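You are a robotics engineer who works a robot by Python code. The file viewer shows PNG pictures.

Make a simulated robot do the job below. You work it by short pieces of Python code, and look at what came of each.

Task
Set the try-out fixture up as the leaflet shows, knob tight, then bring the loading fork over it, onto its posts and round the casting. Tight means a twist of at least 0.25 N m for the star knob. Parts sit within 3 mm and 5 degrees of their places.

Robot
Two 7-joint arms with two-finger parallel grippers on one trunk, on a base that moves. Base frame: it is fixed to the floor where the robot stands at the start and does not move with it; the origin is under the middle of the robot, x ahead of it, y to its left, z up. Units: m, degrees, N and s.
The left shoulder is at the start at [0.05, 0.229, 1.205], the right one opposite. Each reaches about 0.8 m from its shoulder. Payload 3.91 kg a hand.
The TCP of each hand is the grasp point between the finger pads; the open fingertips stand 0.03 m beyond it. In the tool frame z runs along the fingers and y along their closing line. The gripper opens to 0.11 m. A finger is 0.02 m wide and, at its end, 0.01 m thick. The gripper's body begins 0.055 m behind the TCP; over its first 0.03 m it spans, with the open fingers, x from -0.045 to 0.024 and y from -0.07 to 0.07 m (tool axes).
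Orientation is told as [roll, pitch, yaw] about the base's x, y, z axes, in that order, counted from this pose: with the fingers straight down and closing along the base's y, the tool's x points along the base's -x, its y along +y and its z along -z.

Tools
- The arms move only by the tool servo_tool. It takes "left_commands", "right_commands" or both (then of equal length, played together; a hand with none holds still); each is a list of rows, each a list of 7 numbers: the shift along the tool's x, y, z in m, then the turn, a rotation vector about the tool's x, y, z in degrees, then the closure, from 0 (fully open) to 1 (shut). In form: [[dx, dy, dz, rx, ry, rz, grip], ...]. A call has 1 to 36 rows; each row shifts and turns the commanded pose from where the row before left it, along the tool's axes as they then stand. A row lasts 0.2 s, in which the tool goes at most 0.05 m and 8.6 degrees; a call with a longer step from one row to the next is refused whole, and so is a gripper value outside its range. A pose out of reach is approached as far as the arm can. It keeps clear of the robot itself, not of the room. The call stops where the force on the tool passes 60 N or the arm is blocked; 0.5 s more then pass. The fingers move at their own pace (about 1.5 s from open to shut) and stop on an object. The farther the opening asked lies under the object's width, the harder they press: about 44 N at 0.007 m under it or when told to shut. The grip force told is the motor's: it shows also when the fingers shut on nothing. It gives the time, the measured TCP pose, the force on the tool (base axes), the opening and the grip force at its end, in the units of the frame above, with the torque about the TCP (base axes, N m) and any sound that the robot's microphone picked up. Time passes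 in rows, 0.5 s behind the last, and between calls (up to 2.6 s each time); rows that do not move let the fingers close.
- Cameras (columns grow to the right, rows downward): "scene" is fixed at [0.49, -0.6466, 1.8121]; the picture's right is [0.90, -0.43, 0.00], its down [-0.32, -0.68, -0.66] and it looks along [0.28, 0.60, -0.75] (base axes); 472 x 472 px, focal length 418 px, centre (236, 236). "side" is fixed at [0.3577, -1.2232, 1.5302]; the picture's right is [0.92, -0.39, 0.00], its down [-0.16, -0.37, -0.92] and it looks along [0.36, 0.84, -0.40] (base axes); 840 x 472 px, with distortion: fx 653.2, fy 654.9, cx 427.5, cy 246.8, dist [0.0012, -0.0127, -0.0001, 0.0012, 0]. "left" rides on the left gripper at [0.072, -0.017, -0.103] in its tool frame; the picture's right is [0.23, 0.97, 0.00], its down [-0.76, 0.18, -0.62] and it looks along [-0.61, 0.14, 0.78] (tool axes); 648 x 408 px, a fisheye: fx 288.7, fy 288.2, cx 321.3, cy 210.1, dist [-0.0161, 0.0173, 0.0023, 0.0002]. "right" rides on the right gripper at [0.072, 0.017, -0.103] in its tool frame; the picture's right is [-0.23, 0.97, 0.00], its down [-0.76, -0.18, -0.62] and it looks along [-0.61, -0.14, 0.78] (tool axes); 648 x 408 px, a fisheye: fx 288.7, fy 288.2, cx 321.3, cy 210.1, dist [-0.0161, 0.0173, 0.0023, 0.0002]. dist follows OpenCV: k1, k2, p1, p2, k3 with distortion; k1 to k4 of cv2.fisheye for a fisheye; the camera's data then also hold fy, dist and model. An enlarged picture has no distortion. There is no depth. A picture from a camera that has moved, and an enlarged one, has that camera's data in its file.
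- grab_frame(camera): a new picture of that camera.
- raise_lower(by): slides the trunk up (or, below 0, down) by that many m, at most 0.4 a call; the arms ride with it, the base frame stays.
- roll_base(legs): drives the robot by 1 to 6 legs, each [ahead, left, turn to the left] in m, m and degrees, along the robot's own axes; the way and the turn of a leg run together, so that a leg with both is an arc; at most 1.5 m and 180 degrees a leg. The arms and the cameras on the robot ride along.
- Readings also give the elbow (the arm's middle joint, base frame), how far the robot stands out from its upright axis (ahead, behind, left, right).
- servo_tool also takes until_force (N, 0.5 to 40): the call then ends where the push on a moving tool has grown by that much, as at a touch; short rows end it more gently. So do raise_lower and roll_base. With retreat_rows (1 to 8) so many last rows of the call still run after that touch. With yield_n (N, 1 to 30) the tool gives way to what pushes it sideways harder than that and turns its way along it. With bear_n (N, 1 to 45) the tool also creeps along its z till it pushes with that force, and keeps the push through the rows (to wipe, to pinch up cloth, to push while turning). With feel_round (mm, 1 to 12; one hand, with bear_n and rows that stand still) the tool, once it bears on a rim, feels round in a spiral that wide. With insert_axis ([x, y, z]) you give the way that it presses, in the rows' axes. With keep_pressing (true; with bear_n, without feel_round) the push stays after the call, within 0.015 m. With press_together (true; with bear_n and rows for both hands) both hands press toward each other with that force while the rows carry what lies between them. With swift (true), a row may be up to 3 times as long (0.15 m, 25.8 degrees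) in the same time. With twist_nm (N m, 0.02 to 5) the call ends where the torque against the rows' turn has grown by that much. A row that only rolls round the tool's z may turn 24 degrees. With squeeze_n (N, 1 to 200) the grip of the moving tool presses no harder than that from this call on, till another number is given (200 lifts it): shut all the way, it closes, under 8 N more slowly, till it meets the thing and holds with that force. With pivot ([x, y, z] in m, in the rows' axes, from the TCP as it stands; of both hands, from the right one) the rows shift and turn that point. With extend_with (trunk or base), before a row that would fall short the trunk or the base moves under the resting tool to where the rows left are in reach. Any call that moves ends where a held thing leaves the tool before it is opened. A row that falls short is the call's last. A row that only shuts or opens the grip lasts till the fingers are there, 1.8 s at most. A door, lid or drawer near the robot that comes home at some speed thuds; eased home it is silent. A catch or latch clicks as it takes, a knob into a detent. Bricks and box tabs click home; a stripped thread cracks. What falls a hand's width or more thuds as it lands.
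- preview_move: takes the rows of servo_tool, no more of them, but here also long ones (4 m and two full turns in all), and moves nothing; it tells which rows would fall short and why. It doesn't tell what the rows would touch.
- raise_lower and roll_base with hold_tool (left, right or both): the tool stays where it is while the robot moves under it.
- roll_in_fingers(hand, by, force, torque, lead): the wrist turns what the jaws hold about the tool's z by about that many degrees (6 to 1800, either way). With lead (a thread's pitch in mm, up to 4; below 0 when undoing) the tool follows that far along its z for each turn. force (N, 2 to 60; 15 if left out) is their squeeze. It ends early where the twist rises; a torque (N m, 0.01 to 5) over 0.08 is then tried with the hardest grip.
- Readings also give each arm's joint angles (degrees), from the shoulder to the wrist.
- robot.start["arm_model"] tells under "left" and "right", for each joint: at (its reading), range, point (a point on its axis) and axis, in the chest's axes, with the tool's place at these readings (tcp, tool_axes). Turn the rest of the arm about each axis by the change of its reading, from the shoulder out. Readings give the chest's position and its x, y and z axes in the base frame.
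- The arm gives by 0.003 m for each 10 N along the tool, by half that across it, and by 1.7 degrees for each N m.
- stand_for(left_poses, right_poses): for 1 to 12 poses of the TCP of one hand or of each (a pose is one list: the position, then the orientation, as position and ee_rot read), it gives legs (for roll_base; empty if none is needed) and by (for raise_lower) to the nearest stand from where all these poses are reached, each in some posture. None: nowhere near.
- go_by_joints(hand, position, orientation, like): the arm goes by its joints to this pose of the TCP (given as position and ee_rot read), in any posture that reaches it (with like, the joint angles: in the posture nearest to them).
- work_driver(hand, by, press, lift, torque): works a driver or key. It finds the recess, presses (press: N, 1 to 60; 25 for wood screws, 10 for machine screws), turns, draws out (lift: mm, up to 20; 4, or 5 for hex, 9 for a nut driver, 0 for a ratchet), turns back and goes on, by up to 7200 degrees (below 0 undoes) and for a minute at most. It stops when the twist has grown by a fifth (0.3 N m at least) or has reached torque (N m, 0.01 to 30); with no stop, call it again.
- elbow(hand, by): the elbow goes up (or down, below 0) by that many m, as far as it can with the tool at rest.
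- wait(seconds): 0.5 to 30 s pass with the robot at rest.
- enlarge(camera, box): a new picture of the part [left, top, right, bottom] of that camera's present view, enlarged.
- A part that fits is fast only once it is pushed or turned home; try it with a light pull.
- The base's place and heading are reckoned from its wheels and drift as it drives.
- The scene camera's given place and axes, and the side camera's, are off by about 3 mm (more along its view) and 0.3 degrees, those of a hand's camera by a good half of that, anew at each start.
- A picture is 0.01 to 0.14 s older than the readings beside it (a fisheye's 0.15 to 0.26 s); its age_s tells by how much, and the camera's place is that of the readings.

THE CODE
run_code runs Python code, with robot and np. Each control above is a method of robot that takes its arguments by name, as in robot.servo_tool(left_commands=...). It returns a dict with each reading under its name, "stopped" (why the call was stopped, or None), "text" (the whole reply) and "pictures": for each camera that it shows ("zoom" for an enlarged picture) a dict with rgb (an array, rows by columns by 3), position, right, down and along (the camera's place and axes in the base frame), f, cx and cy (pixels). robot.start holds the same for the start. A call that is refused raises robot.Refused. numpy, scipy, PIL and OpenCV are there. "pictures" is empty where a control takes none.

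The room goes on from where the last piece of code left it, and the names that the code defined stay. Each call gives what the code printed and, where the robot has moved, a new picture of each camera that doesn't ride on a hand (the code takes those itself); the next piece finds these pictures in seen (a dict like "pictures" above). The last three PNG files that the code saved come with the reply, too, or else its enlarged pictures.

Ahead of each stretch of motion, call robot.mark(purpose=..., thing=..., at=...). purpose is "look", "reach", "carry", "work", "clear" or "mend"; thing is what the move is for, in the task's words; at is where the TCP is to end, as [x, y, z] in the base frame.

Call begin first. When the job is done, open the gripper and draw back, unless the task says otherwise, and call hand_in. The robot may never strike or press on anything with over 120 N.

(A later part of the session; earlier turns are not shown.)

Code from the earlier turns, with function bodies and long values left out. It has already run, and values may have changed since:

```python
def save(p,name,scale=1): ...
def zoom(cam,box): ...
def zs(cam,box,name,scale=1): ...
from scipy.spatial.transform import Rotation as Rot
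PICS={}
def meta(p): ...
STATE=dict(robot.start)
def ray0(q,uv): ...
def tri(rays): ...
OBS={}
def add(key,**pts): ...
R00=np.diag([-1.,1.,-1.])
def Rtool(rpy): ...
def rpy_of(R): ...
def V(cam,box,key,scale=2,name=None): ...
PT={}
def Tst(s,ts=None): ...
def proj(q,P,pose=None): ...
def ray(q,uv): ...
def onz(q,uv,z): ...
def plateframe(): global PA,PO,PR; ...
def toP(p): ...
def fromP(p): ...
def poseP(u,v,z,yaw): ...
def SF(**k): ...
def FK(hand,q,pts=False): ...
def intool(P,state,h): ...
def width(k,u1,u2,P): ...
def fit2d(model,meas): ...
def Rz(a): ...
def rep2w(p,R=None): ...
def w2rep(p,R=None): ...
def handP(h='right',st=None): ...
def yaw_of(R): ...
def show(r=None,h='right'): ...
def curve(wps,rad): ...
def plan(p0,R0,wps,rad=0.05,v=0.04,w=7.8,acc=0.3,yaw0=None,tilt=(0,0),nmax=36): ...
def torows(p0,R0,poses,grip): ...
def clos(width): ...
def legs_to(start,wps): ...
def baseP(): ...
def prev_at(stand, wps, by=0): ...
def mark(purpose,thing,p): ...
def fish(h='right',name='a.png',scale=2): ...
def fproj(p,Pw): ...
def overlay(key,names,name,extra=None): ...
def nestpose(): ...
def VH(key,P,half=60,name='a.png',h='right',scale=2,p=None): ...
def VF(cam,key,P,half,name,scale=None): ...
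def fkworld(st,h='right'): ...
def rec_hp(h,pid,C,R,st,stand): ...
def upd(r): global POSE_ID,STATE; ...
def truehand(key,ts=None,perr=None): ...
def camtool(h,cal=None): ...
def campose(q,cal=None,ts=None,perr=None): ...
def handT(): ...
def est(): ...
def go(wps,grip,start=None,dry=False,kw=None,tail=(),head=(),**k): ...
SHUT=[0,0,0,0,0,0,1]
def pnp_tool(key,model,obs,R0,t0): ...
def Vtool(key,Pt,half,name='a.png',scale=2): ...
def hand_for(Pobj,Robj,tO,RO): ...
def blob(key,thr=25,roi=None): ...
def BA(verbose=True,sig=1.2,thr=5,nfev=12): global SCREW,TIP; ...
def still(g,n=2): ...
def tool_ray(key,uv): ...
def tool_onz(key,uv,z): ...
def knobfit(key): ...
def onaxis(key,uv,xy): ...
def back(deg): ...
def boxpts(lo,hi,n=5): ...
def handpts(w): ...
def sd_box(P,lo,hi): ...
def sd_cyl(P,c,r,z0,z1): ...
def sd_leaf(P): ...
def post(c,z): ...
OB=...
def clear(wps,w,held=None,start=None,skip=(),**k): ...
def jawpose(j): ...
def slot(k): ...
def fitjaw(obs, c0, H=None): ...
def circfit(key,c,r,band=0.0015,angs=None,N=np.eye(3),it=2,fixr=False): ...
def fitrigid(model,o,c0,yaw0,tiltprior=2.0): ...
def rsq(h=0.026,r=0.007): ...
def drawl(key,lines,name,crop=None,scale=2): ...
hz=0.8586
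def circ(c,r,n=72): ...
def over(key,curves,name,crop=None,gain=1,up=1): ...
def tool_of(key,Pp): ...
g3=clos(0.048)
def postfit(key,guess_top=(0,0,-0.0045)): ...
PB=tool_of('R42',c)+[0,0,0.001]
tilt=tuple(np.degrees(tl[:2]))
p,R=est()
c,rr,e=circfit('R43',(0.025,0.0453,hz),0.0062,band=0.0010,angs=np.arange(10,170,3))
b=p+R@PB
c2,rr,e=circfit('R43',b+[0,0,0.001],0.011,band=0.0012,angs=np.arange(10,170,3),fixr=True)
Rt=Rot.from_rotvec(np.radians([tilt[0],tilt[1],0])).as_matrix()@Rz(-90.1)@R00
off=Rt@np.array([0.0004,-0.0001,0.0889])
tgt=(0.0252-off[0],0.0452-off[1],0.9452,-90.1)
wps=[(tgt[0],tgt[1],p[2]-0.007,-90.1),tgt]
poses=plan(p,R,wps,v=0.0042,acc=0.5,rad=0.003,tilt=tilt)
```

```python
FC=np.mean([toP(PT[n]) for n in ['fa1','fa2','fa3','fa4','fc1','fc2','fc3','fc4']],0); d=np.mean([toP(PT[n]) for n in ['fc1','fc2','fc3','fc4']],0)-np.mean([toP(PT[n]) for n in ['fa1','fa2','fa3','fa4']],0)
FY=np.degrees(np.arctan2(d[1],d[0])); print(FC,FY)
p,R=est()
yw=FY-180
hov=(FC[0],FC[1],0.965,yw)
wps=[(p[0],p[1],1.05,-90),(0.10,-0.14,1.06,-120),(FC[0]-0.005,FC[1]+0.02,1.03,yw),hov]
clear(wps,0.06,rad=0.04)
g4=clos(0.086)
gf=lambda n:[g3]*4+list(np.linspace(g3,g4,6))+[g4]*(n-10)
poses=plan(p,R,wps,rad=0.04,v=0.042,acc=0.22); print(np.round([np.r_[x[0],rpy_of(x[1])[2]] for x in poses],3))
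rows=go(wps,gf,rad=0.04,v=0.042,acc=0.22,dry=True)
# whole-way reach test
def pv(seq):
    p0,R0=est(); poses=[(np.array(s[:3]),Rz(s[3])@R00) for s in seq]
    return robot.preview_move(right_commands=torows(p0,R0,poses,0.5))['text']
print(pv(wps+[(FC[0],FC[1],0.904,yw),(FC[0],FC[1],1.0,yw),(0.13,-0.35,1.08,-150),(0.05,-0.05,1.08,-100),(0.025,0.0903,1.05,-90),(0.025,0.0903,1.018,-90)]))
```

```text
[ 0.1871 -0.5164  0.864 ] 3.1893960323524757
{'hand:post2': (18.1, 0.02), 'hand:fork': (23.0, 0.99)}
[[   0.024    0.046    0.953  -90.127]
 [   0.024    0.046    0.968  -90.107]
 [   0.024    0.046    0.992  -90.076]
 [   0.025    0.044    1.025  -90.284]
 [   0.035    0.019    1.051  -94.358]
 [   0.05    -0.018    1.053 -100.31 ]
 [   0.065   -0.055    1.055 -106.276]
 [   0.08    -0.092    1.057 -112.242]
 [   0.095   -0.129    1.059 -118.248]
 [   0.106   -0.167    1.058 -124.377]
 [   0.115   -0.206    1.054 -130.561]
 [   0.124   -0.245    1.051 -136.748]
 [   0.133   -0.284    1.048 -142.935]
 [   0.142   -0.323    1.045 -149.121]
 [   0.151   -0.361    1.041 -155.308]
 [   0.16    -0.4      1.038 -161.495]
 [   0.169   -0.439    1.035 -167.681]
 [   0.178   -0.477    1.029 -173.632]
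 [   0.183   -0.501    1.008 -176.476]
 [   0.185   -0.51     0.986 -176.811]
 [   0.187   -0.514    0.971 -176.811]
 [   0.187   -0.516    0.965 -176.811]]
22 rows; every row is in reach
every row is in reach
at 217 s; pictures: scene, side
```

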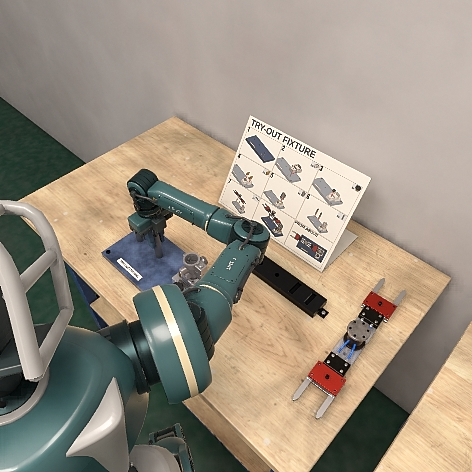

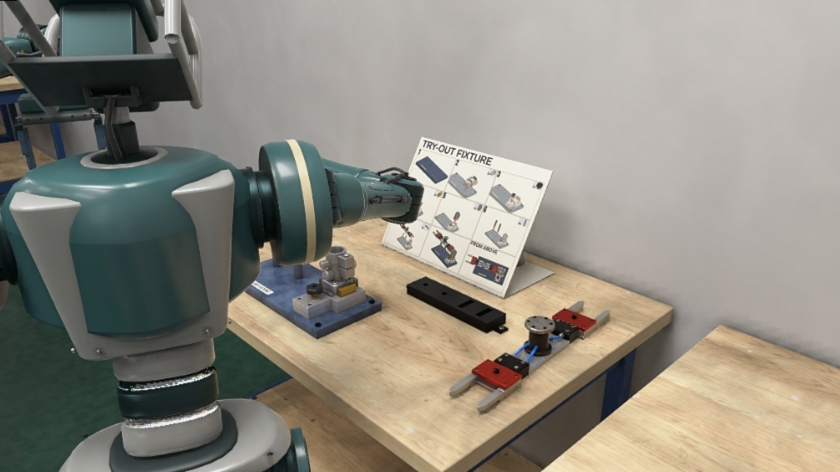

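```python
mark('clear','second post',p)
r=upd(robot.servo_tool(right_commands=[[0,0,0,0,0,0,g3]])); show(r)
mark('reach','loading fork',(FC[0],FC[1],0.905))
r=go(wps,gf,rad=0.04,v=0.042,acc=0.22,tail=still(g4,2))
_=VH('R46',fromP(np.array([0.215,-0.515,0.87])),130,'a.png')
_=VF('side','D46',fromP(np.array([0.187,-0.5175,0.92])),60,'b.png')
_=VF('scene','S46',fromP(np.array([0.025,0.03,0.92])),55,'c.png')
print({n:np.round(proj('R46',PT[n])) for n in ('fd1','fd3','fd4','fc1','fc2','fc3','fc4','g1','g2','g3','g4','g5','g6','fb1','fb2','fb3','fb4')})
```

```text
t 218.6 stop None | P [0.0242 0.0468 0.946 ] rpy [  0.2    0.1  -90.12] F [0.  0.3 1. ] T [-0.   -0.03  0.02] w 0.0474 gf 0.0
   q [63.4, 47.7, -63.4, 88.0, -108.1, 95.4, 13.5] elbow [ 0.0758 -0.2513  1.1142] chest z 1.2069
    ["right joints allow a turn about the tool's z of: [170.0, -180.0]"]
t 223.5 stop None | P [ 0.1892 -0.5168  0.9644] rpy [   0.      0.1  -176.52] F [ 0.4  0.3 -0.4] T [-0.02  0.01  0.  ] w 0.0857 gf 0.1
   q [72.7, 136.6, -98.8, 99.5, -80.4, 67.5, 24.7] elbow [-0.0662 -0.6308  1.2629] chest z 1.2039
    ["right joints allow a turn about the tool's z of: [150.0, -190.0]"]
   est [ 0.1888 -0.517   0.9639] [   0.      0.2  -176.52] aim [   0.1871   -0.5164    0.965  -176.8106]
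{'fd1': array([418., 183.]), 'fd3': array([710., 301.]), 'fd4': array([673.,  96.]), 'fc1': array([ 140., -378.]), 'fc2': array([273.,  26.]), 'fc3': array([ 742., -133.]), 'fc4': array([ 681., -602.]), 'g1': array([571., 894.]), 'g2': array([669., 799.]), 'g3': array([806., 845.]), 'g4': array([825., 964.]), 'g5': array([ 729., 1042.]), 'g6': array([ 609., 1014.]), 'fb1': array([ 698., 1154.]), 'fb2': array([ 717., 1219.]), 'fb3': array([ 864., 1195.]), 'fb4': array([ 851., 1125.])}
at 224 s; pictures: scene, side, a.png, b.png, c.png
```

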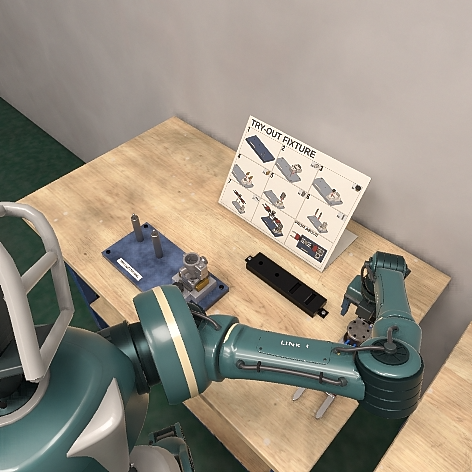

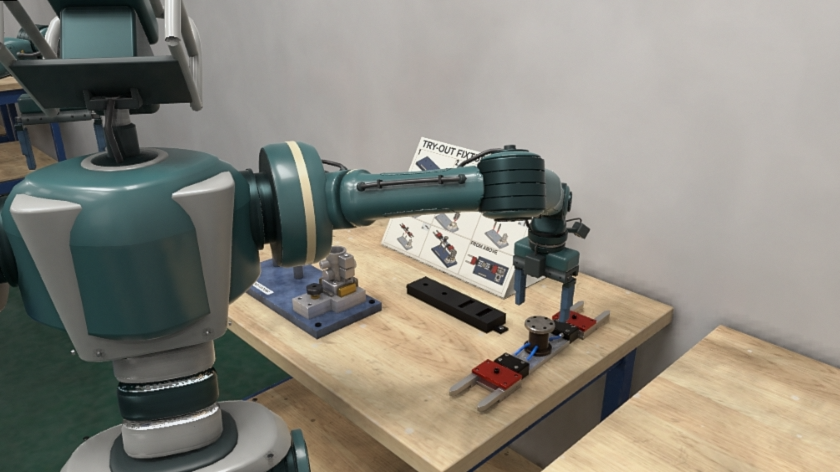

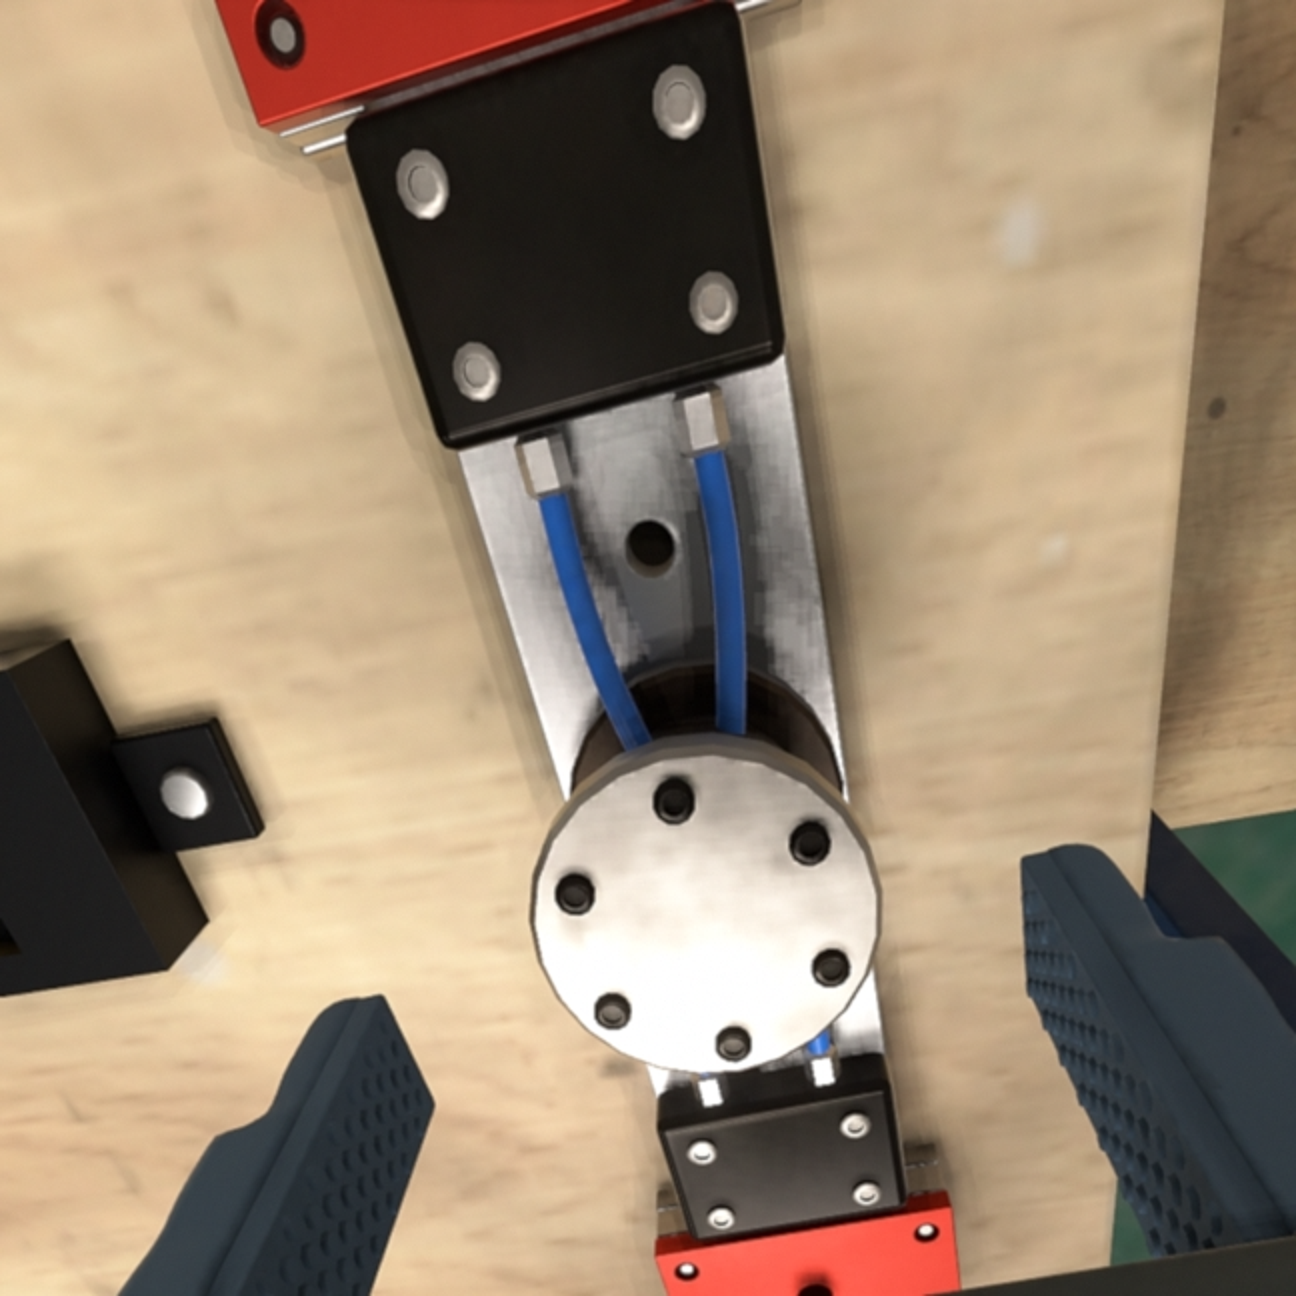

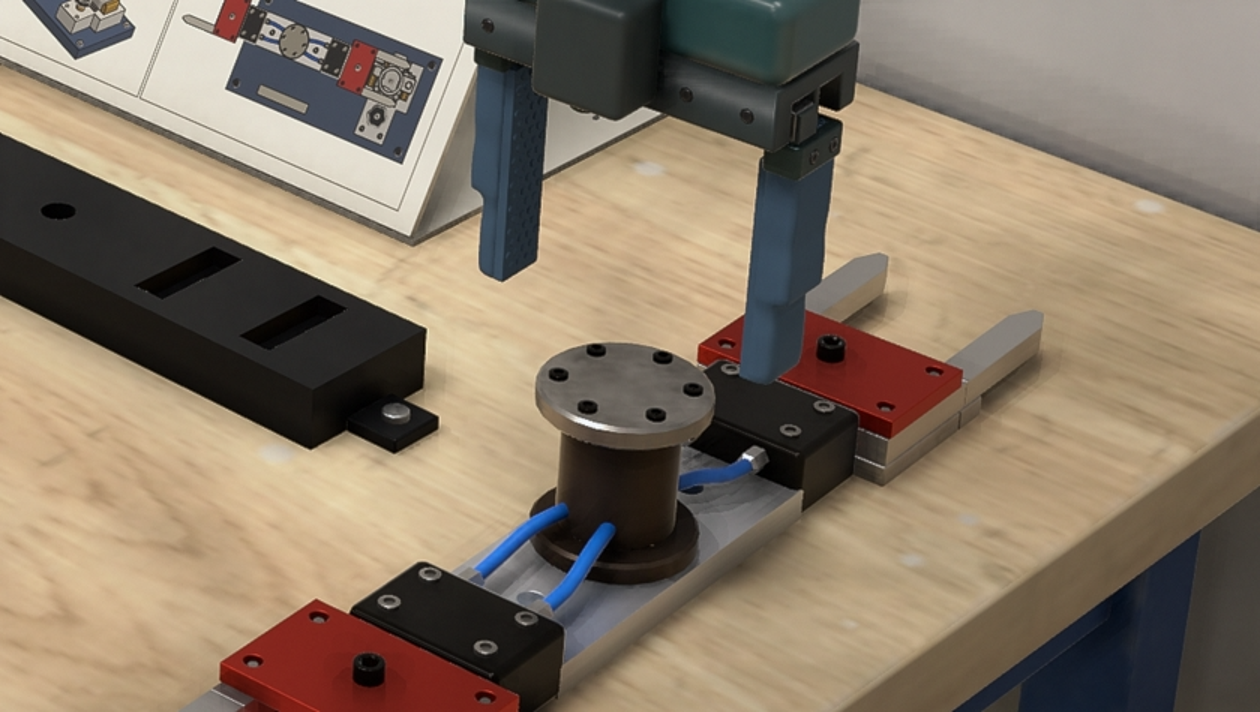

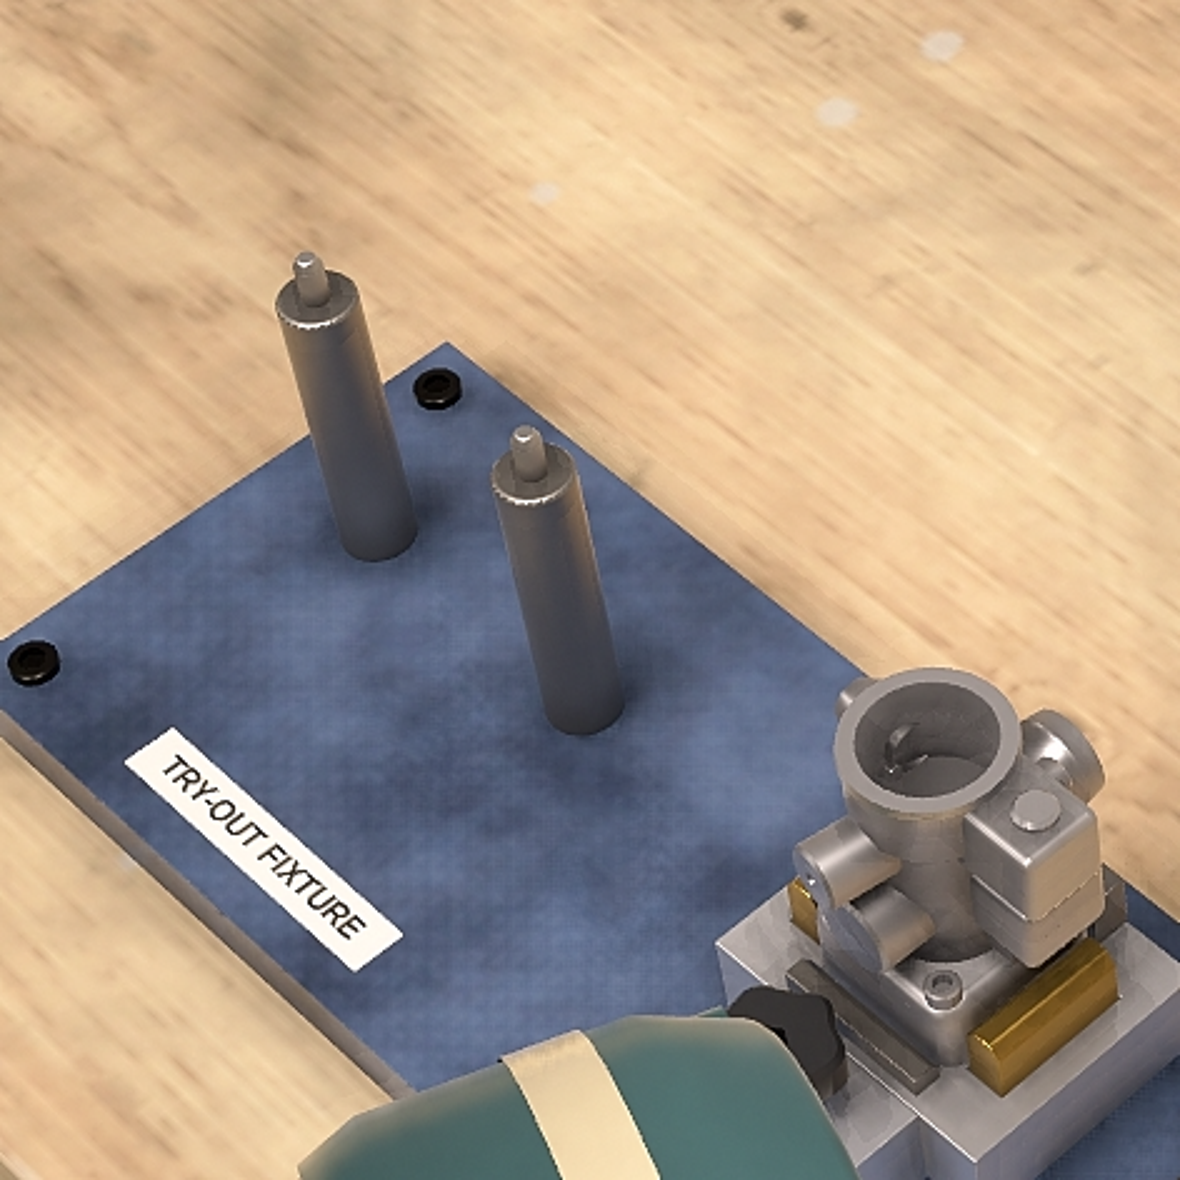

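```python
add('R46',fd1=(422,184),fd2=(476,371),fd3=(714,302),fd4=(679,102),fc2=(281,33),g1=(575,893),g2=(674,801),g3=(810,844),g4=(831,968),g5=(733,1044),g6=(612,1012),fb1=(702,1152),fb2=(721,1218),fb3=(867,1194),fb4=(855,1125),fa1=(686,1269),fa4=(925,1231),rsR=(184,794),fh2=(652,548)); PICS['R46']['sig']=1.5
add('S44f',fd2=(654,395),fd1=(685,354),fd3=(751,455),fd4=(780,413),fh1=(512,697),g1=(587,458),g2=(653,468),g3=(688,524),g4=(655,569),g5=(588,558),g6=(554,503))
add('D46',g1=(596,349),g2=(662,356),g3=(693,389),g4=(656,413),g5=(588,406),g6=(558,373),fb1=(430,573),fb2=(388,601),fb3=(485,647),fb4=(526,618),fd3=(790,430),fd4=(824,406),fd2=(730,369))
add('S46',Q1=(305,260),Q2=(524,433))
BA()
p,R=est(); print(p,rpy_of(R))
for n in ['fd1','fd2','fd3','fd4','fb1','fb2','fb3','fb4','g1','g2','g3','g4','g5','g6','fh1']: print(n,toP(PT[n]))
print('gmean',np.mean([toP(PT['g%d'%i]) for i in range(1,7)],0),'bd',np.mean([toP(PT[n]) for n in ['fd1','fd2','fd3','fd4','fb1','fb2','fb3','fb4']],0))
print('fh2',toP(onz('R46',(652,548),0.8514)),'Q2',toP(onz('S46',(524,433),0.9701)),'Q1',toP(onz('S46',(305,260),0.9701)))
print(circfit('R46',(0.187,-0.5164,0.9075),0.029,band=0.001,angs=np.arange(100,260,4)))
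```

```text
cost 269.4 rms 1.28 tip [0.0095 0.0008 0.0306] TS [ 0.0023 -0.0171 -0.0002] right [ 0.1 -0.8  2.9] [-0.02 -0.06  0.15]
('right', 38) true-cam [-0.44 -0.57 -0.87] [ 0.018  0.023 -0.041] true-tcp [-0.78  0.07  0.82]
('right', 43) true-cam [ 0.94  0.98 -0.52] [ 0.048 -0.01  -0.034] true-tcp [-0.76  0.46 -0.28]
('right', 46) true-cam [0.28 0.66 0.44] [-0.022  0.067 -0.024] true-tcp [-0.4  -0.13 -0.59]
[(('fd2', 'D46'), array([-27.4,   2.2])), (('fd2', 'S44f'), array([ 10.7, -10.9])), (('j2b', 'S_jaw'), array([-5., -2.]))]
[ 0.1888 -0.5167  0.9638] [  -0.0012    0.1846 -176.5388]
fd1 [ 0.2818 -0.4932  0.8669]
fd2 [ 0.2607 -0.496   0.8757]
fd3 [ 0.2628 -0.5305  0.867 ]
fd4 [ 0.2838 -0.5292  0.8668]
fb1 [ 0.1109 -0.5028  0.8672]
fb2 [ 0.09   -0.5039  0.867 ]
fb3 [ 0.092  -0.5399  0.8672]
fb4 [ 0.113  -0.5386  0.867 ]
g1 [ 0.1965 -0.4979  0.9106]
g2 [ 0.2078 -0.5154  0.9106]
g3 [ 0.1982 -0.5342  0.9106]
g4 [ 0.1775 -0.5353  0.9107]
g5 [ 0.1661 -0.5178  0.9107]
g6 [ 0.1753 -0.499   0.9107]
fh1 [ 0.1422 -0.5189  0.8515]
gmean [ 0.1869 -0.5166  0.9107] bd [ 0.1869 -0.5167  0.8681]
fh2 [ 0.2319 -0.5145  0.8514] Q2 [0.0245 0.0447 0.9701] Q1 [0.0241 0.1343 0.9701]
(array([ 0.1864, -0.5168,  0.9075]), np.float64(0.027761318264754194), 9.945706755888628e-05)
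at 224 s; pictures: none, as the robot has not moved
```

```python
OBS['fd2'].pop('D46'); add('D46',fd1=(730,369)); BA()
p,R=est()
FC=np.array([0.1869,-0.5167,0.8396]); yw=FY-180
tgt=(FC[0],FC[1],0.906,yw)
clear([tgt],0.086,skip=('fork',))
mark('reach','loading fork',tgt)
r=go([tgt],lambda n:list(np.linspace(g4,clos(0.074),n)),v=0.018,acc=0.35,tail=[SHUT,SHUT])
_=VH('R47',fromP(np.array([0.215,-0.515,0.87])),150,'a.png')
_=VF('side','D47',fromP(np.array([0.187,-0.5175,0.89])),60,'b.png')
print({n:np.round(proj('R47',PT[n])) for n in ('fd1','fd2','fd3','fd4','g1','g2','g3','g4','g5','g6','fb1','fb2','fb3','fb4')})
```

```text
cost 197.2 rms 0.89 tip [0.0095 0.0008 0.0306] TS [ 0.0023 -0.0171 -0.0002] right [ 0.1 -0.8  2.9] [-0.02 -0.06  0.15]
('right', 38) true-cam [-0.43 -0.57 -0.87] [ 0.018  0.023 -0.041] true-tcp [-0.78  0.08  0.82]
('right', 43) true-cam [ 0.95  0.98 -0.52] [ 0.048 -0.01  -0.035] true-tcp [-0.75  0.47 -0.29]
('right', 46) true-cam [0.3  0.69 0.46] [-0.021  0.067 -0.018] true-tcp [-0.38 -0.1  -0.56]
[(('j2b', 'S_jaw'), array([-4.8, -2. ]))]
{}
t 225.9 stop None | P [ 0.1867 -0.5159  0.9052] rpy [  -0.1     0.1  -177.01] F [0.2 0.  0. ] T [0.05 0.02 0.01] w 0.0543 gf 44.1
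   q [77.0, 132.6, -110.0, 97.0, -84.0, 59.7, 26.2] elbow [-0.0519 -0.6261  1.2427] chest z 1.2072
    ["right joints allow a turn about the tool's z of: [150.0, -190.0]"]
   est [ 0.1866 -0.5167  0.9048] [  -0.08    0.09 -176.98] aim [   0.1869   -0.5167    0.906  -176.8106]
{'fd1': array([359., 121.]), 'fd2': array([441., 354.]), 'fd3': array([725., 267.]), 'fd4': array([678.,   8.]), 'g1': array([566., 973.]), 'g2': array([680., 875.]), 'g3': array([845., 920.]), 'g4': array([ 867., 1047.]), 'g5': array([ 755., 1121.]), 'g6': array([ 615., 1092.]), 'fb1': array([ 724., 1165.]), 'fb2': array([ 744., 1223.]), 'fb3': array([ 894., 1201.]), 'fb4': array([ 882., 1139.])}
at 226 s; pictures: scene, side, a.png, b.png
```

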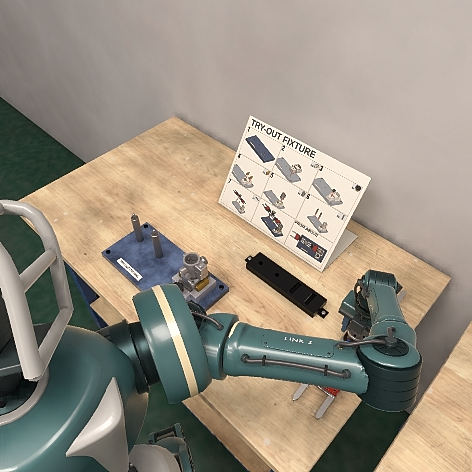

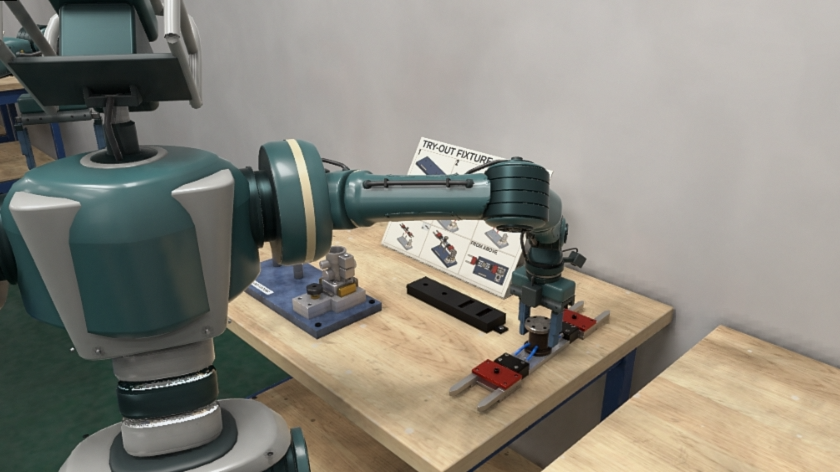

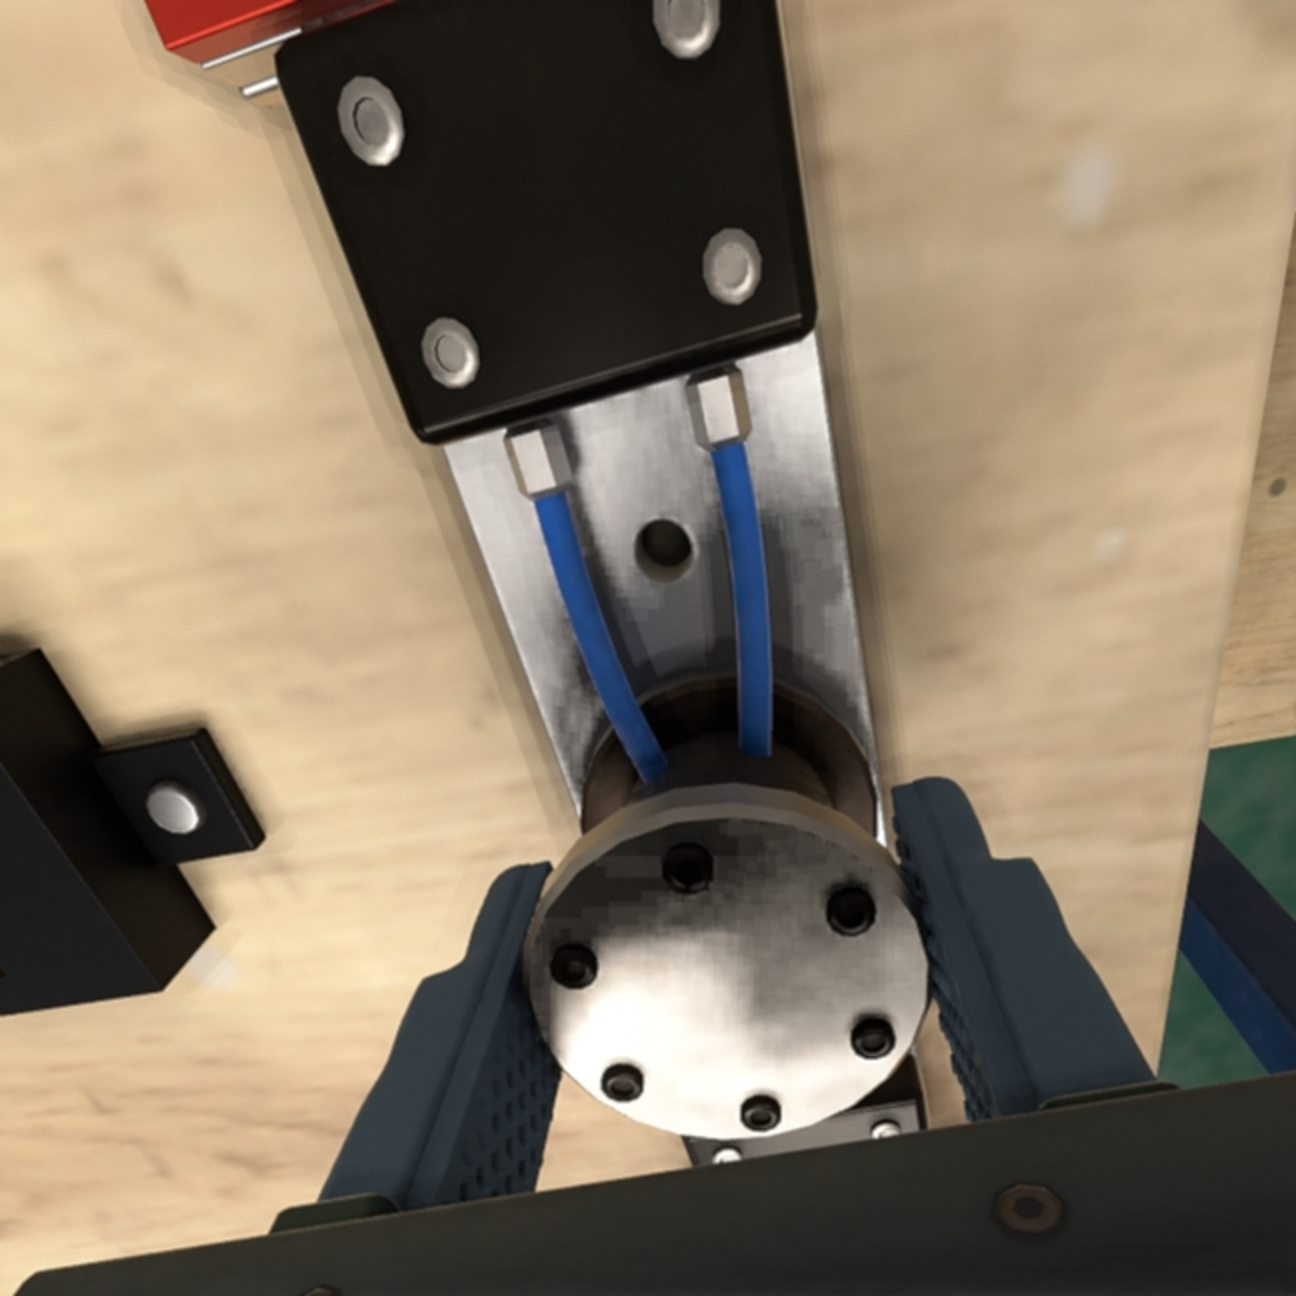

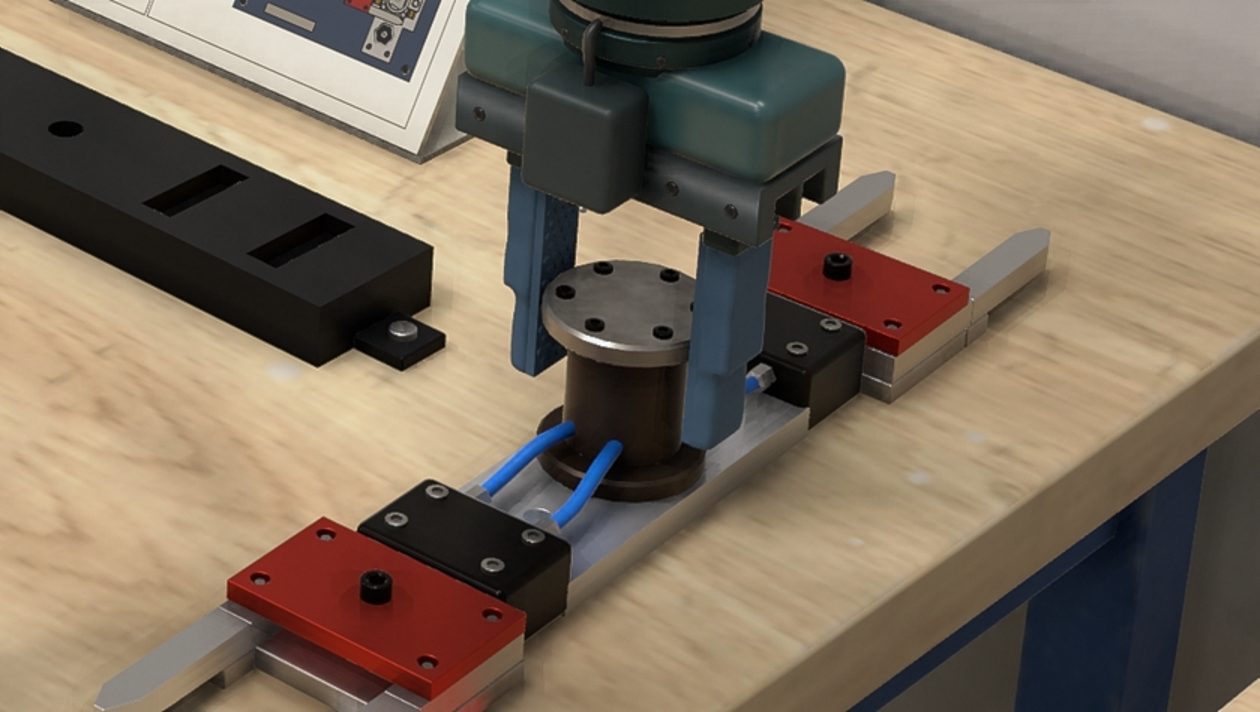

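```python
FM={n:Rz(-FY)@(toP(PT[n])-FC) for n in ['fa1','fa2','fa3','fa4','fb1','fb2','fb3','fb4','fc1','fc2','fc3','fc4','fd1','fd2','fd3','fd4','g1','g2','g3','g4','g5','g6','fh1','ft1','ft2','ft3','ft4']}
for n,v in FM.items(): print(n,np.round(v*1000,1))
```

```text
fa1 [-113.8   31.3   24.4]
fa2 [-145.8   31.2   24.3]
fa3 [-145.8  -30.7   24.3]
fa4 [-114.   -30.8   24.4]
fb1 [-75.1  18.1  27.6]
fb2 [-96.   18.2  27.4]
fb3 [-96.1 -17.9  27.6]
fb4 [-75.  -17.8  27.4]
fc1 [146.3  31.3  24.5]
fc2 [114.1  31.2  24.5]
fc3 [114.  -30.7  24.4]
fc4 [146.3 -30.8  24.4]
fd1 [96.1 18.3 27.2]
fd2 [75.1 18.4 26.7]
fd3 [ 75.  -17.9  27.4]
fd4 [ 96.1 -17.9  27.2]
g1 [10.6 18.3 71. ]
g2 [21.   0.2 70.9]
g3 [ 10.4 -18.1  71. ]
g4 [-10.4 -18.   71.1]
g5 [-20.9   0.1  71.1]
g6 [-10.6  18.3  71.1]
fh1 [-44.8   0.3  11.8]
ft1 [-219.3   31.2   17.6]
ft2 [-219.4  -30.8   17.6]
ft3 [219.5  31.   17.7]
ft4 [219.6 -30.9  17.7]
at 226 s; pictures: none, as the robot has not moved
```

```python
FM={}
for n,(x,y) in dict(fa1=(-114,31),fa2=(-146,31),fa3=(-146,-31),fa4=(-114,-31),fc1=(146,31),fc2=(114,31),fc3=(114,-31),fc4=(146,-31)).items(): FM[n]=np.array([x,y,24.4])/1000
for n,(x,y) in dict(fb1=(-75,18),fb2=(-96,18),fb3=(-96,-18),fb4=(-75,-18),fd1=(96,18),fd2=(75,18),fd3=(75,-18),fd4=(96,-18)).items(): FM[n]=np.array([x,y,27.4])/1000
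for i,a in enumerate((60,0,-60,-120,180,120)): FM['g%d'%(i+1)]=np.array([21*np.cos(np.radians(a)),21*np.sin(np.radians(a)),71])/1000
FM['fh1']=np.array([-.045,0,.0118]); FM['fh2']=np.array([.045,0,.0118])
for n,(x,y) in dict(ft1=(-219.5,31),ft2=(-219.5,-31),ft3=(219.5,31),ft4=(219.5,-31)).items(): FM[n]=np.array([x,y,17.7])/1000
p,R=est()
R0f=R.T@Rz(FY); t0f=R.T@(FC-p); print(t0f, R0f)
o47=dict(fd1=(371,120),fd2=(451,353),fd3=(732,266),fd4=(686,12),g1=(573,967),g2=(688,868),g3=(851,912),g4=(872,1039),g5=(761,1113),g6=(622,1083),fh2=(664,551),fb4=(885,1131))
tF,RF=pnp_tool('R47',FM,o47,R0f,t0f)
print('fork in plate frame',p+R@tF, np.degrees(Rot.from_matrix(R@RF).as_rotvec()))
o=[('D47',n,uv) for n,uv in dict(fb1=(436,491),fb2=(396,519),fb3=(492,565),fb4=(533,536),fa1=(326,535),fa2=(260,579),fa3=(428,661),fa4=(492,615),fd3=(797,348),fd4=(830,324),fc3=(892,324),fc4=(941,288),g1=(603,267),g2=(669,274),g4=(662,331),g5=(595,324),g6=(565,292)).items()]
cF,RwF=fitrigid(FM,o,FC,FY)
fork_pts=np.vstack([boxpts([-.221,-.039,0],[-.105,.039,.033]),boxpts([.105,-.039,0],[.221,.039,.033]),boxpts([-.105,-.028,0],[.105,.028,.03])])
heldF=fork_pts@RF.T+tF
```

```text
[0.0002 0.0001 0.0652] [[ 1.     -0.003   0.0015]
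 [-0.003  -1.     -0.0013]
 [ 0.0015  0.0013 -1.    ]]
pnp rms 0.65 t [ 0.43 -0.13 66.39] rot [0.1  0.18 0.04]
fork in plate frame [ 0.1871 -0.5165  0.8384] [ 0.1071 -0.1761  3.1478]
origin [ 0.1895 -0.5148  0.8377] rot [-0.09 -0.13 -0.11] res [ 1.2  0.   0.2 -0.2  0.4 -0.8 -0.1 -0.6  0.   0.2  0.3  0.3 -0.8  1.4 -0.   0.3 -0.2 -0.5  0.5 -0.5 -0.   0.6 -0.3  1.2 -0.3 -0.2  0.1  0.1  0.1  0.3 -1.
 -0.3  0.  -0.8 -0.  -0.1]
at 226 s; pictures: none, as the robot has not moved
```

```python
p,R=est()
def hand_for(c,yaw=90.0,rv=(0,0)):
    Rw=Rot.from_rotvec(np.radians([rv[0],rv[1],0])).as_matrix()@Rz(yaw); Rh=Rw@RF.T; return np.array(c)-Rh@tF,Rh
ph,Rh=hand_for((0.0248,0.0901,0.992)); e=rpy_of(Rh); print(ph,e)
tiltF=tuple(np.degrees(Rot.from_matrix(Rh@(Rz(e[2])@R00).T).as_rotvec()[:2])); print(tiltF)
y0=rpy_of(R)[2]
wps=[(p[0],p[1],1.0,y0),(0.145,-0.36,1.075,-150),(0.075,-0.06,1.078,-105),(ph[0]+0.008,ph[1]-0.025,1.072,e[2]),(*ph,e[2])]
clear(wps,0.055,held=heldF,skip=('fork',),rad=0.06,tilt=tiltF)
poses=plan(p,R,wps,rad=0.06,v=0.03,w=5,acc=0.16,tilt=tiltF)
for q,Rq in poses:
    W=heldF@Rq.T+q
    print(np.round(q,3),round(rpy_of(Rq)[2],1),'near',np.round(q+Rq@(tF+RF@[-.22,0,0]),3),'far',np.round(q+Rq@(tF+RF@[.22,0,0]),3),'leaf',round(OB['leaf'](W).min(),3))
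rows=go(wps,1,rad=0.06,v=0.03,w=5,acc=0.16,tilt=tiltF,dry=True)
```

```text
[0.0249 0.0898 1.0584] [  0.0254  -0.0912 -90.132 ]
(np.float64(-0.09128870097107397), np.float64(-0.02523598826702495))
{'held:leaf': (20.8, 0.23), 'held:table': (-0.3, 0.0), 'held:post1': (21.7, 0.99), 'held:post2': (21.7, 0.99), 'held:cast': (15.5, 0.99)}
[ 0.187 -0.517  0.909] -177.0 near [-0.033 -0.529  0.842] far [ 0.407 -0.504  0.843] leaf 0.139
[ 0.187 -0.517  0.917] -177.0 near [-0.033 -0.529  0.85 ] far [ 0.407 -0.504  0.852] leaf 0.139
[ 0.187 -0.517  0.931] -177.0 near [-0.033 -0.529  0.864] far [ 0.407 -0.504  0.865] leaf 0.139
[ 0.186 -0.516  0.949] -176.9 near [-0.033 -0.528  0.882] far [ 0.407 -0.504  0.883] leaf 0.138
[ 0.185 -0.512  0.972] -176.2 near [-0.034 -0.527  0.905] far [ 0.405 -0.497  0.906] leaf 0.13
[ 0.182 -0.5    0.996] -174.2 near [-0.036 -0.523  0.929] far [ 0.402 -0.477  0.93 ] leaf 0.109
[ 0.177 -0.479  1.016] -170.5 near [-0.04  -0.516  0.949] far [ 0.394 -0.442  0.951] leaf 0.074
[ 0.17  -0.454  1.03 ] -166.1 near [-0.043 -0.507  0.963] far [ 0.384 -0.4    0.964] leaf 0.033
[ 0.163 -0.427  1.043] -161.6 near [-0.045 -0.497  0.976] far [ 0.372 -0.357  0.977] leaf 0.024
[ 0.156 -0.401  1.055] -157.1 near [-0.046 -0.487  0.988] far [ 0.359 -0.315  0.989] leaf 0.028
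[ 0.149 -0.374  1.065] -152.5 near [-0.046 -0.475  0.998] far [ 0.344 -0.272  0.999] leaf 0.036
[ 0.142 -0.346  1.072] -148.0 near [-0.044 -0.462  1.005] far [ 0.329 -0.228  1.006] leaf 0.051
[ 0.135 -0.317  1.075] -143.5 near [-0.041 -0.448  1.008] far [ 0.312 -0.185  1.009] leaf 0.065
[ 0.128 -0.288  1.076] -139.1 near [-0.038 -0.432  1.009] far [ 0.294 -0.143  1.01 ] leaf 0.078
[ 0.121 -0.259  1.076] -134.8 near [-0.033 -0.415  1.009] far [ 0.276 -0.102  1.01 ] leaf 0.092
[ 0.115 -0.229  1.076] -130.4 near [-0.027 -0.397  1.01 ] far [ 0.257 -0.061  1.01 ] leaf 0.108
[ 0.108 -0.2    1.077] -126.0 near [-0.021 -0.378  1.01 ] far [ 0.237 -0.022  1.01 ] leaf 0.123
[ 0.101 -0.171  1.077] -121.7 near [-0.014 -0.358  1.01 ] far [0.216 0.017 1.011] leaf 0.14
[ 0.094 -0.142  1.077] -117.3 near [-0.006 -0.337  1.011] far [0.195 0.054 1.011] leaf 0.158
[ 0.087 -0.113  1.077] -113.0 near [ 0.002 -0.315  1.011] far [0.173 0.09  1.011] leaf 0.176
[ 0.08  -0.084  1.077] -108.8 near [ 0.01  -0.292  1.011] far [0.15  0.125 1.011] leaf 0.196
[ 0.072 -0.055  1.077] -104.8 near [ 0.016 -0.268  1.011] far [0.128 0.158 1.011] leaf 0.221
[ 0.063 -0.027  1.076] -101.1 near [ 0.022 -0.242  1.01 ] far [0.105 0.19  1.01 ] leaf 0.244
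[0.054 0.002 1.075] -97.6 near [ 0.025 -0.216  1.009] far [0.083 0.22  1.009] leaf 0.264
[0.045 0.028 1.073] -94.6 near [ 0.028 -0.191  1.007] far [0.062 0.248 1.007] leaf 0.278
[0.038 0.05  1.071] -92.4 near [ 0.029 -0.17   1.004] far [0.047 0.27  1.004] leaf 0.291
[0.032 0.067 1.067] -91.0 near [ 0.029 -0.153  1.001] far [0.036 0.287 1.001] leaf 0.292
[0.028 0.079 1.064] -90.3 near [ 0.028 -0.141  0.997] far [0.029 0.299 0.997] leaf 0.293
[0.026 0.086 1.06 ] -90.1 near [ 0.026 -0.133  0.994] far [0.026 0.307 0.994] leaf 0.293
[0.025 0.09  1.058] -90.1 near [ 0.025 -0.13   0.992] far [0.025 0.31  0.992] leaf 0.293
30 rows; every row is in reach
at 226 s; pictures: scene, side
```

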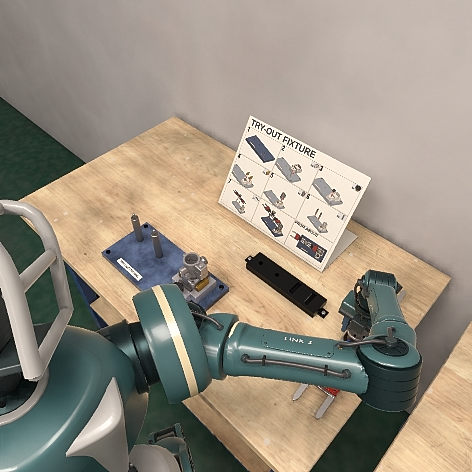

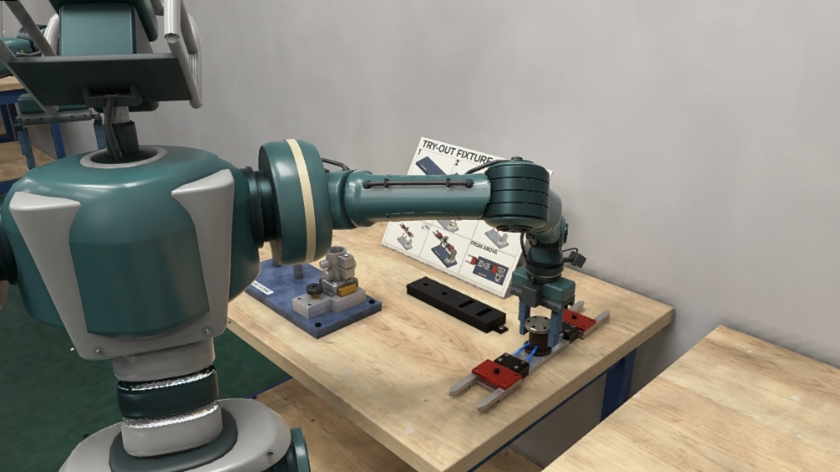

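```python
wps=[(p[0],p[1],0.985,y0),(0.125,-0.43,1.072,-163),(0.09,-0.25,1.082,-134),(0.06,-0.05,1.08,-104),(ph[0]+0.006,ph[1]-0.025,1.073,e[2]),(*ph,e[2])]
clear(wps,0.055,held=heldF,skip=('fork',),rad=0.05,tilt=tiltF)
poses=plan(p,R,wps,rad=0.05,v=0.03,w=5,acc=0.16,tilt=tiltF)
sh=np.array([-0.203,-0.357,1.205])
for q,Rq in poses:
    W=heldF@Rq.T+q
    print(np.round(q,3),round(rpy_of(Rq)[2],1),'near',np.round(q+Rq@(tF+RF@[-.22,0,0]),3),'leaf',round(OB['leaf'](W).min(),3),'shoulder',round(np.linalg.norm(W-sh,axis=1).min(),3),'cast',round(OB['cast'](W).min(),3))
rows=go(wps,1,rad=0.05,v=0.03,w=5,acc=0.16,tilt=tiltF,dry=True)
```

```text
{'held:table': (-0.3, 0.0), 'held:post1': (21.7, 0.99), 'held:post2': (21.7, 0.99), 'held:cast': (15.5, 0.99)}
[ 0.187 -0.517  0.909] -177.0 near [-0.033 -0.529  0.841] leaf 0.139 shoulder 0.393 cast 0.332
[ 0.187 -0.517  0.917] -177.0 near [-0.033 -0.529  0.85 ] leaf 0.139 shoulder 0.386 cast 0.331
[ 0.187 -0.517  0.93 ] -177.0 near [-0.033 -0.529  0.863] leaf 0.139 shoulder 0.375 cast 0.331
[ 0.186 -0.516  0.948] -176.9 near [-0.033 -0.528  0.881] leaf 0.137 shoulder 0.361 cast 0.331
[ 0.183 -0.512  0.97 ] -176.3 near [-0.036 -0.527  0.903] leaf 0.13 shoulder 0.341 cast 0.328
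[ 0.176 -0.502  0.994] -174.7 near [-0.042 -0.523  0.927] leaf 0.113 shoulder 0.317 cast 0.321
[ 0.165 -0.486  1.015] -172.1 near [-0.052 -0.517  0.948] leaf 0.087 shoulder 0.292 cast 0.31
[ 0.152 -0.468  1.034] -169.1 near [-0.063 -0.51   0.967] leaf 0.061 shoulder 0.269 cast 0.298
[ 0.139 -0.449  1.052] -166.0 near [-0.074 -0.502  0.985] leaf 0.053 shoulder 0.247 cast 0.277
[ 0.128 -0.425  1.065] -162.3 near [-0.081 -0.493  0.998] leaf 0.063 shoulder 0.228 cast 0.252
[ 0.119 -0.399  1.073] -158.0 near [-0.084 -0.481  1.006] leaf 0.064 shoulder 0.215 cast 0.219
[ 0.113 -0.37   1.075] -153.4 near [-0.083 -0.469  1.008] leaf 0.071 shoulder 0.208 cast 0.186
[ 0.108 -0.342  1.077] -148.8 near [-0.08  -0.456  1.01 ] leaf 0.082 shoulder 0.203 cast 0.154
[ 0.102 -0.313  1.078] -144.2 near [-0.075 -0.442  1.012] leaf 0.094 shoulder 0.198 cast 0.125
[ 0.097 -0.285  1.08 ] -139.6 near [-0.07  -0.427  1.013] leaf 0.107 shoulder 0.196 cast 0.101
[ 0.092 -0.256  1.081] -135.1 near [-0.064 -0.411  1.014] leaf 0.12 shoulder 0.195 cast 0.08
[ 0.087 -0.227  1.082] -130.6 near [-0.056 -0.394  1.015] leaf 0.134 shoulder 0.196 cast 0.064
[ 0.082 -0.198  1.081] -126.2 near [-0.047 -0.376  1.015] leaf 0.148 shoulder 0.2 cast 0.051
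[ 0.078 -0.169  1.081] -121.9 near [-0.038 -0.356  1.015] leaf 0.162 shoulder 0.206 cast 0.04
[ 0.074 -0.141  1.081] -117.6 near [-0.028 -0.336  1.014] leaf 0.177 shoulder 0.214 cast 0.039
[ 0.069 -0.112  1.081] -113.3 near [-0.017 -0.314  1.014] leaf 0.192 shoulder 0.225 cast 0.038
[ 0.065 -0.083  1.08 ] -109.0 near [-0.006 -0.291  1.014] leaf 0.21 shoulder 0.238 cast 0.037
[ 0.06  -0.054  1.08 ] -104.9 near [ 0.003 -0.267  1.013] leaf 0.232 shoulder 0.252 cast 0.037
[ 0.054 -0.026  1.078] -101.2 near [ 0.011 -0.241  1.012] leaf 0.254 shoulder 0.267 cast 0.035
[0.047 0.002 1.077] -97.7 near [ 0.018 -0.215  1.01 ] leaf 0.271 shoulder 0.284 cast 0.034
[0.04  0.029 1.075] -94.5 near [ 0.023 -0.19   1.009] leaf 0.284 shoulder 0.3 cast 0.032
[0.035 0.05  1.072] -92.3 near [ 0.026 -0.169  1.006] leaf 0.295 shoulder 0.315 cast 0.029
[0.03  0.067 1.068] -90.9 near [ 0.027 -0.153  1.002] leaf 0.294 shoulder 0.327 cast 0.025
[0.027 0.079 1.064] -90.3 near [ 0.027 -0.141  0.998] leaf 0.294 shoulder 0.337 cast 0.021
[0.026 0.087 1.06 ] -90.1 near [ 0.026 -0.133  0.994] leaf 0.293 shoulder 0.343 cast 0.017
[0.025 0.09  1.058] -90.1 near [ 0.025 -0.13   0.992] leaf 0.293 shoulder 0.345 cast 0.015
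31 rows; every row is in reach
at 226 s; pictures: scene, side
```

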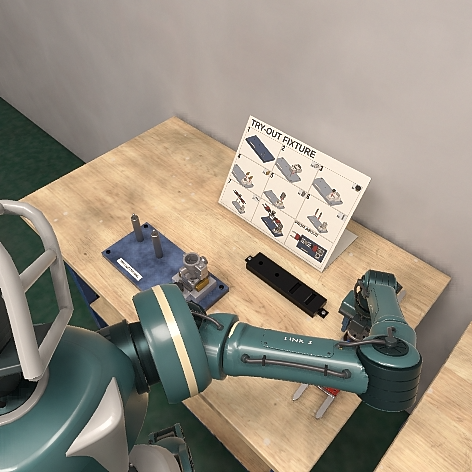

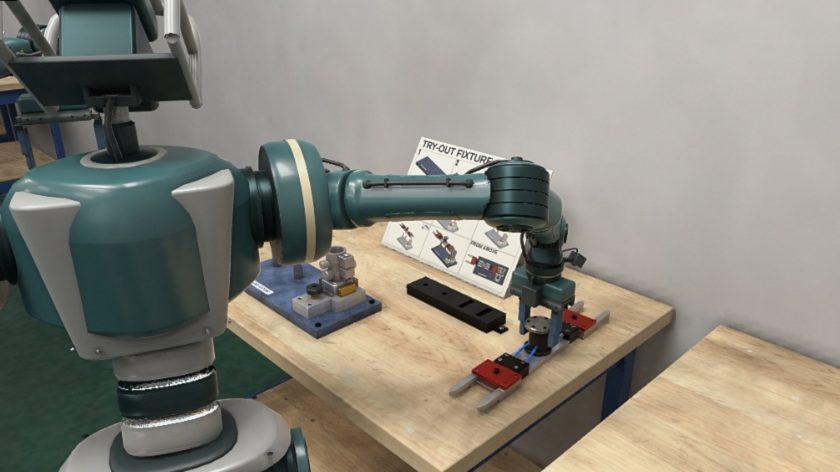

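```python
am=robot.start['arm_model']['right']
print({k:(v if k!='joints' else None) for k,v in am.items()})
for j in am['joints']: print(j)
```

```text
{'at': [92.64, 54.21, -61.53, 120.39, -71.94, 115.16, -109.35], 'range': [[-66.0, 170.0], [-23.0, 147.0], [-147.0, 147.0], [2.0, 144.0], [-164.0, 164.0], [-115.0, 115.0], [-172.0, 172.0]], 'point': [[0.05, -0.1646, 0.0], [0.05, -0.229, 0.0], [0.1043, -0.3044, 0.0025], [0.2449, -0.4702, 0.0185], [0.2908, -0.397, 0.065], [0.3519, -0.2228, 0.1518], [0.352, -0.2228, 0.0968]], 'axis': [[0.0, -1.0, 0.0], [0.046, 0.0, -0.9989], [0.5842, -0.8111, 0.0269], [-0.4268, -0.2788, 0.8603], [0.2999, 0.8538, 0.4255], [-0.9434, 0.3315, -0.0003], [0.0004, 0.0003, -1.0]], 'slides': [False, False, False, False, False, False, False], 'tcp': [0.352, -0.2228, -0.0382], 'tool_axes': [[-1.0, 0.0001, -0.0004], [0.0001, 1.0, 0.0003], [0.0004, 0.0003, -1.0]]}
Traceback (most recent call last):
  File "code111", line 4, in <module>
    for j in am['joints']: print(j)
             ~~^^^^^^^^^^
KeyError: 'joints'
at 226 s; pictures: none, as the robot has not moved
```

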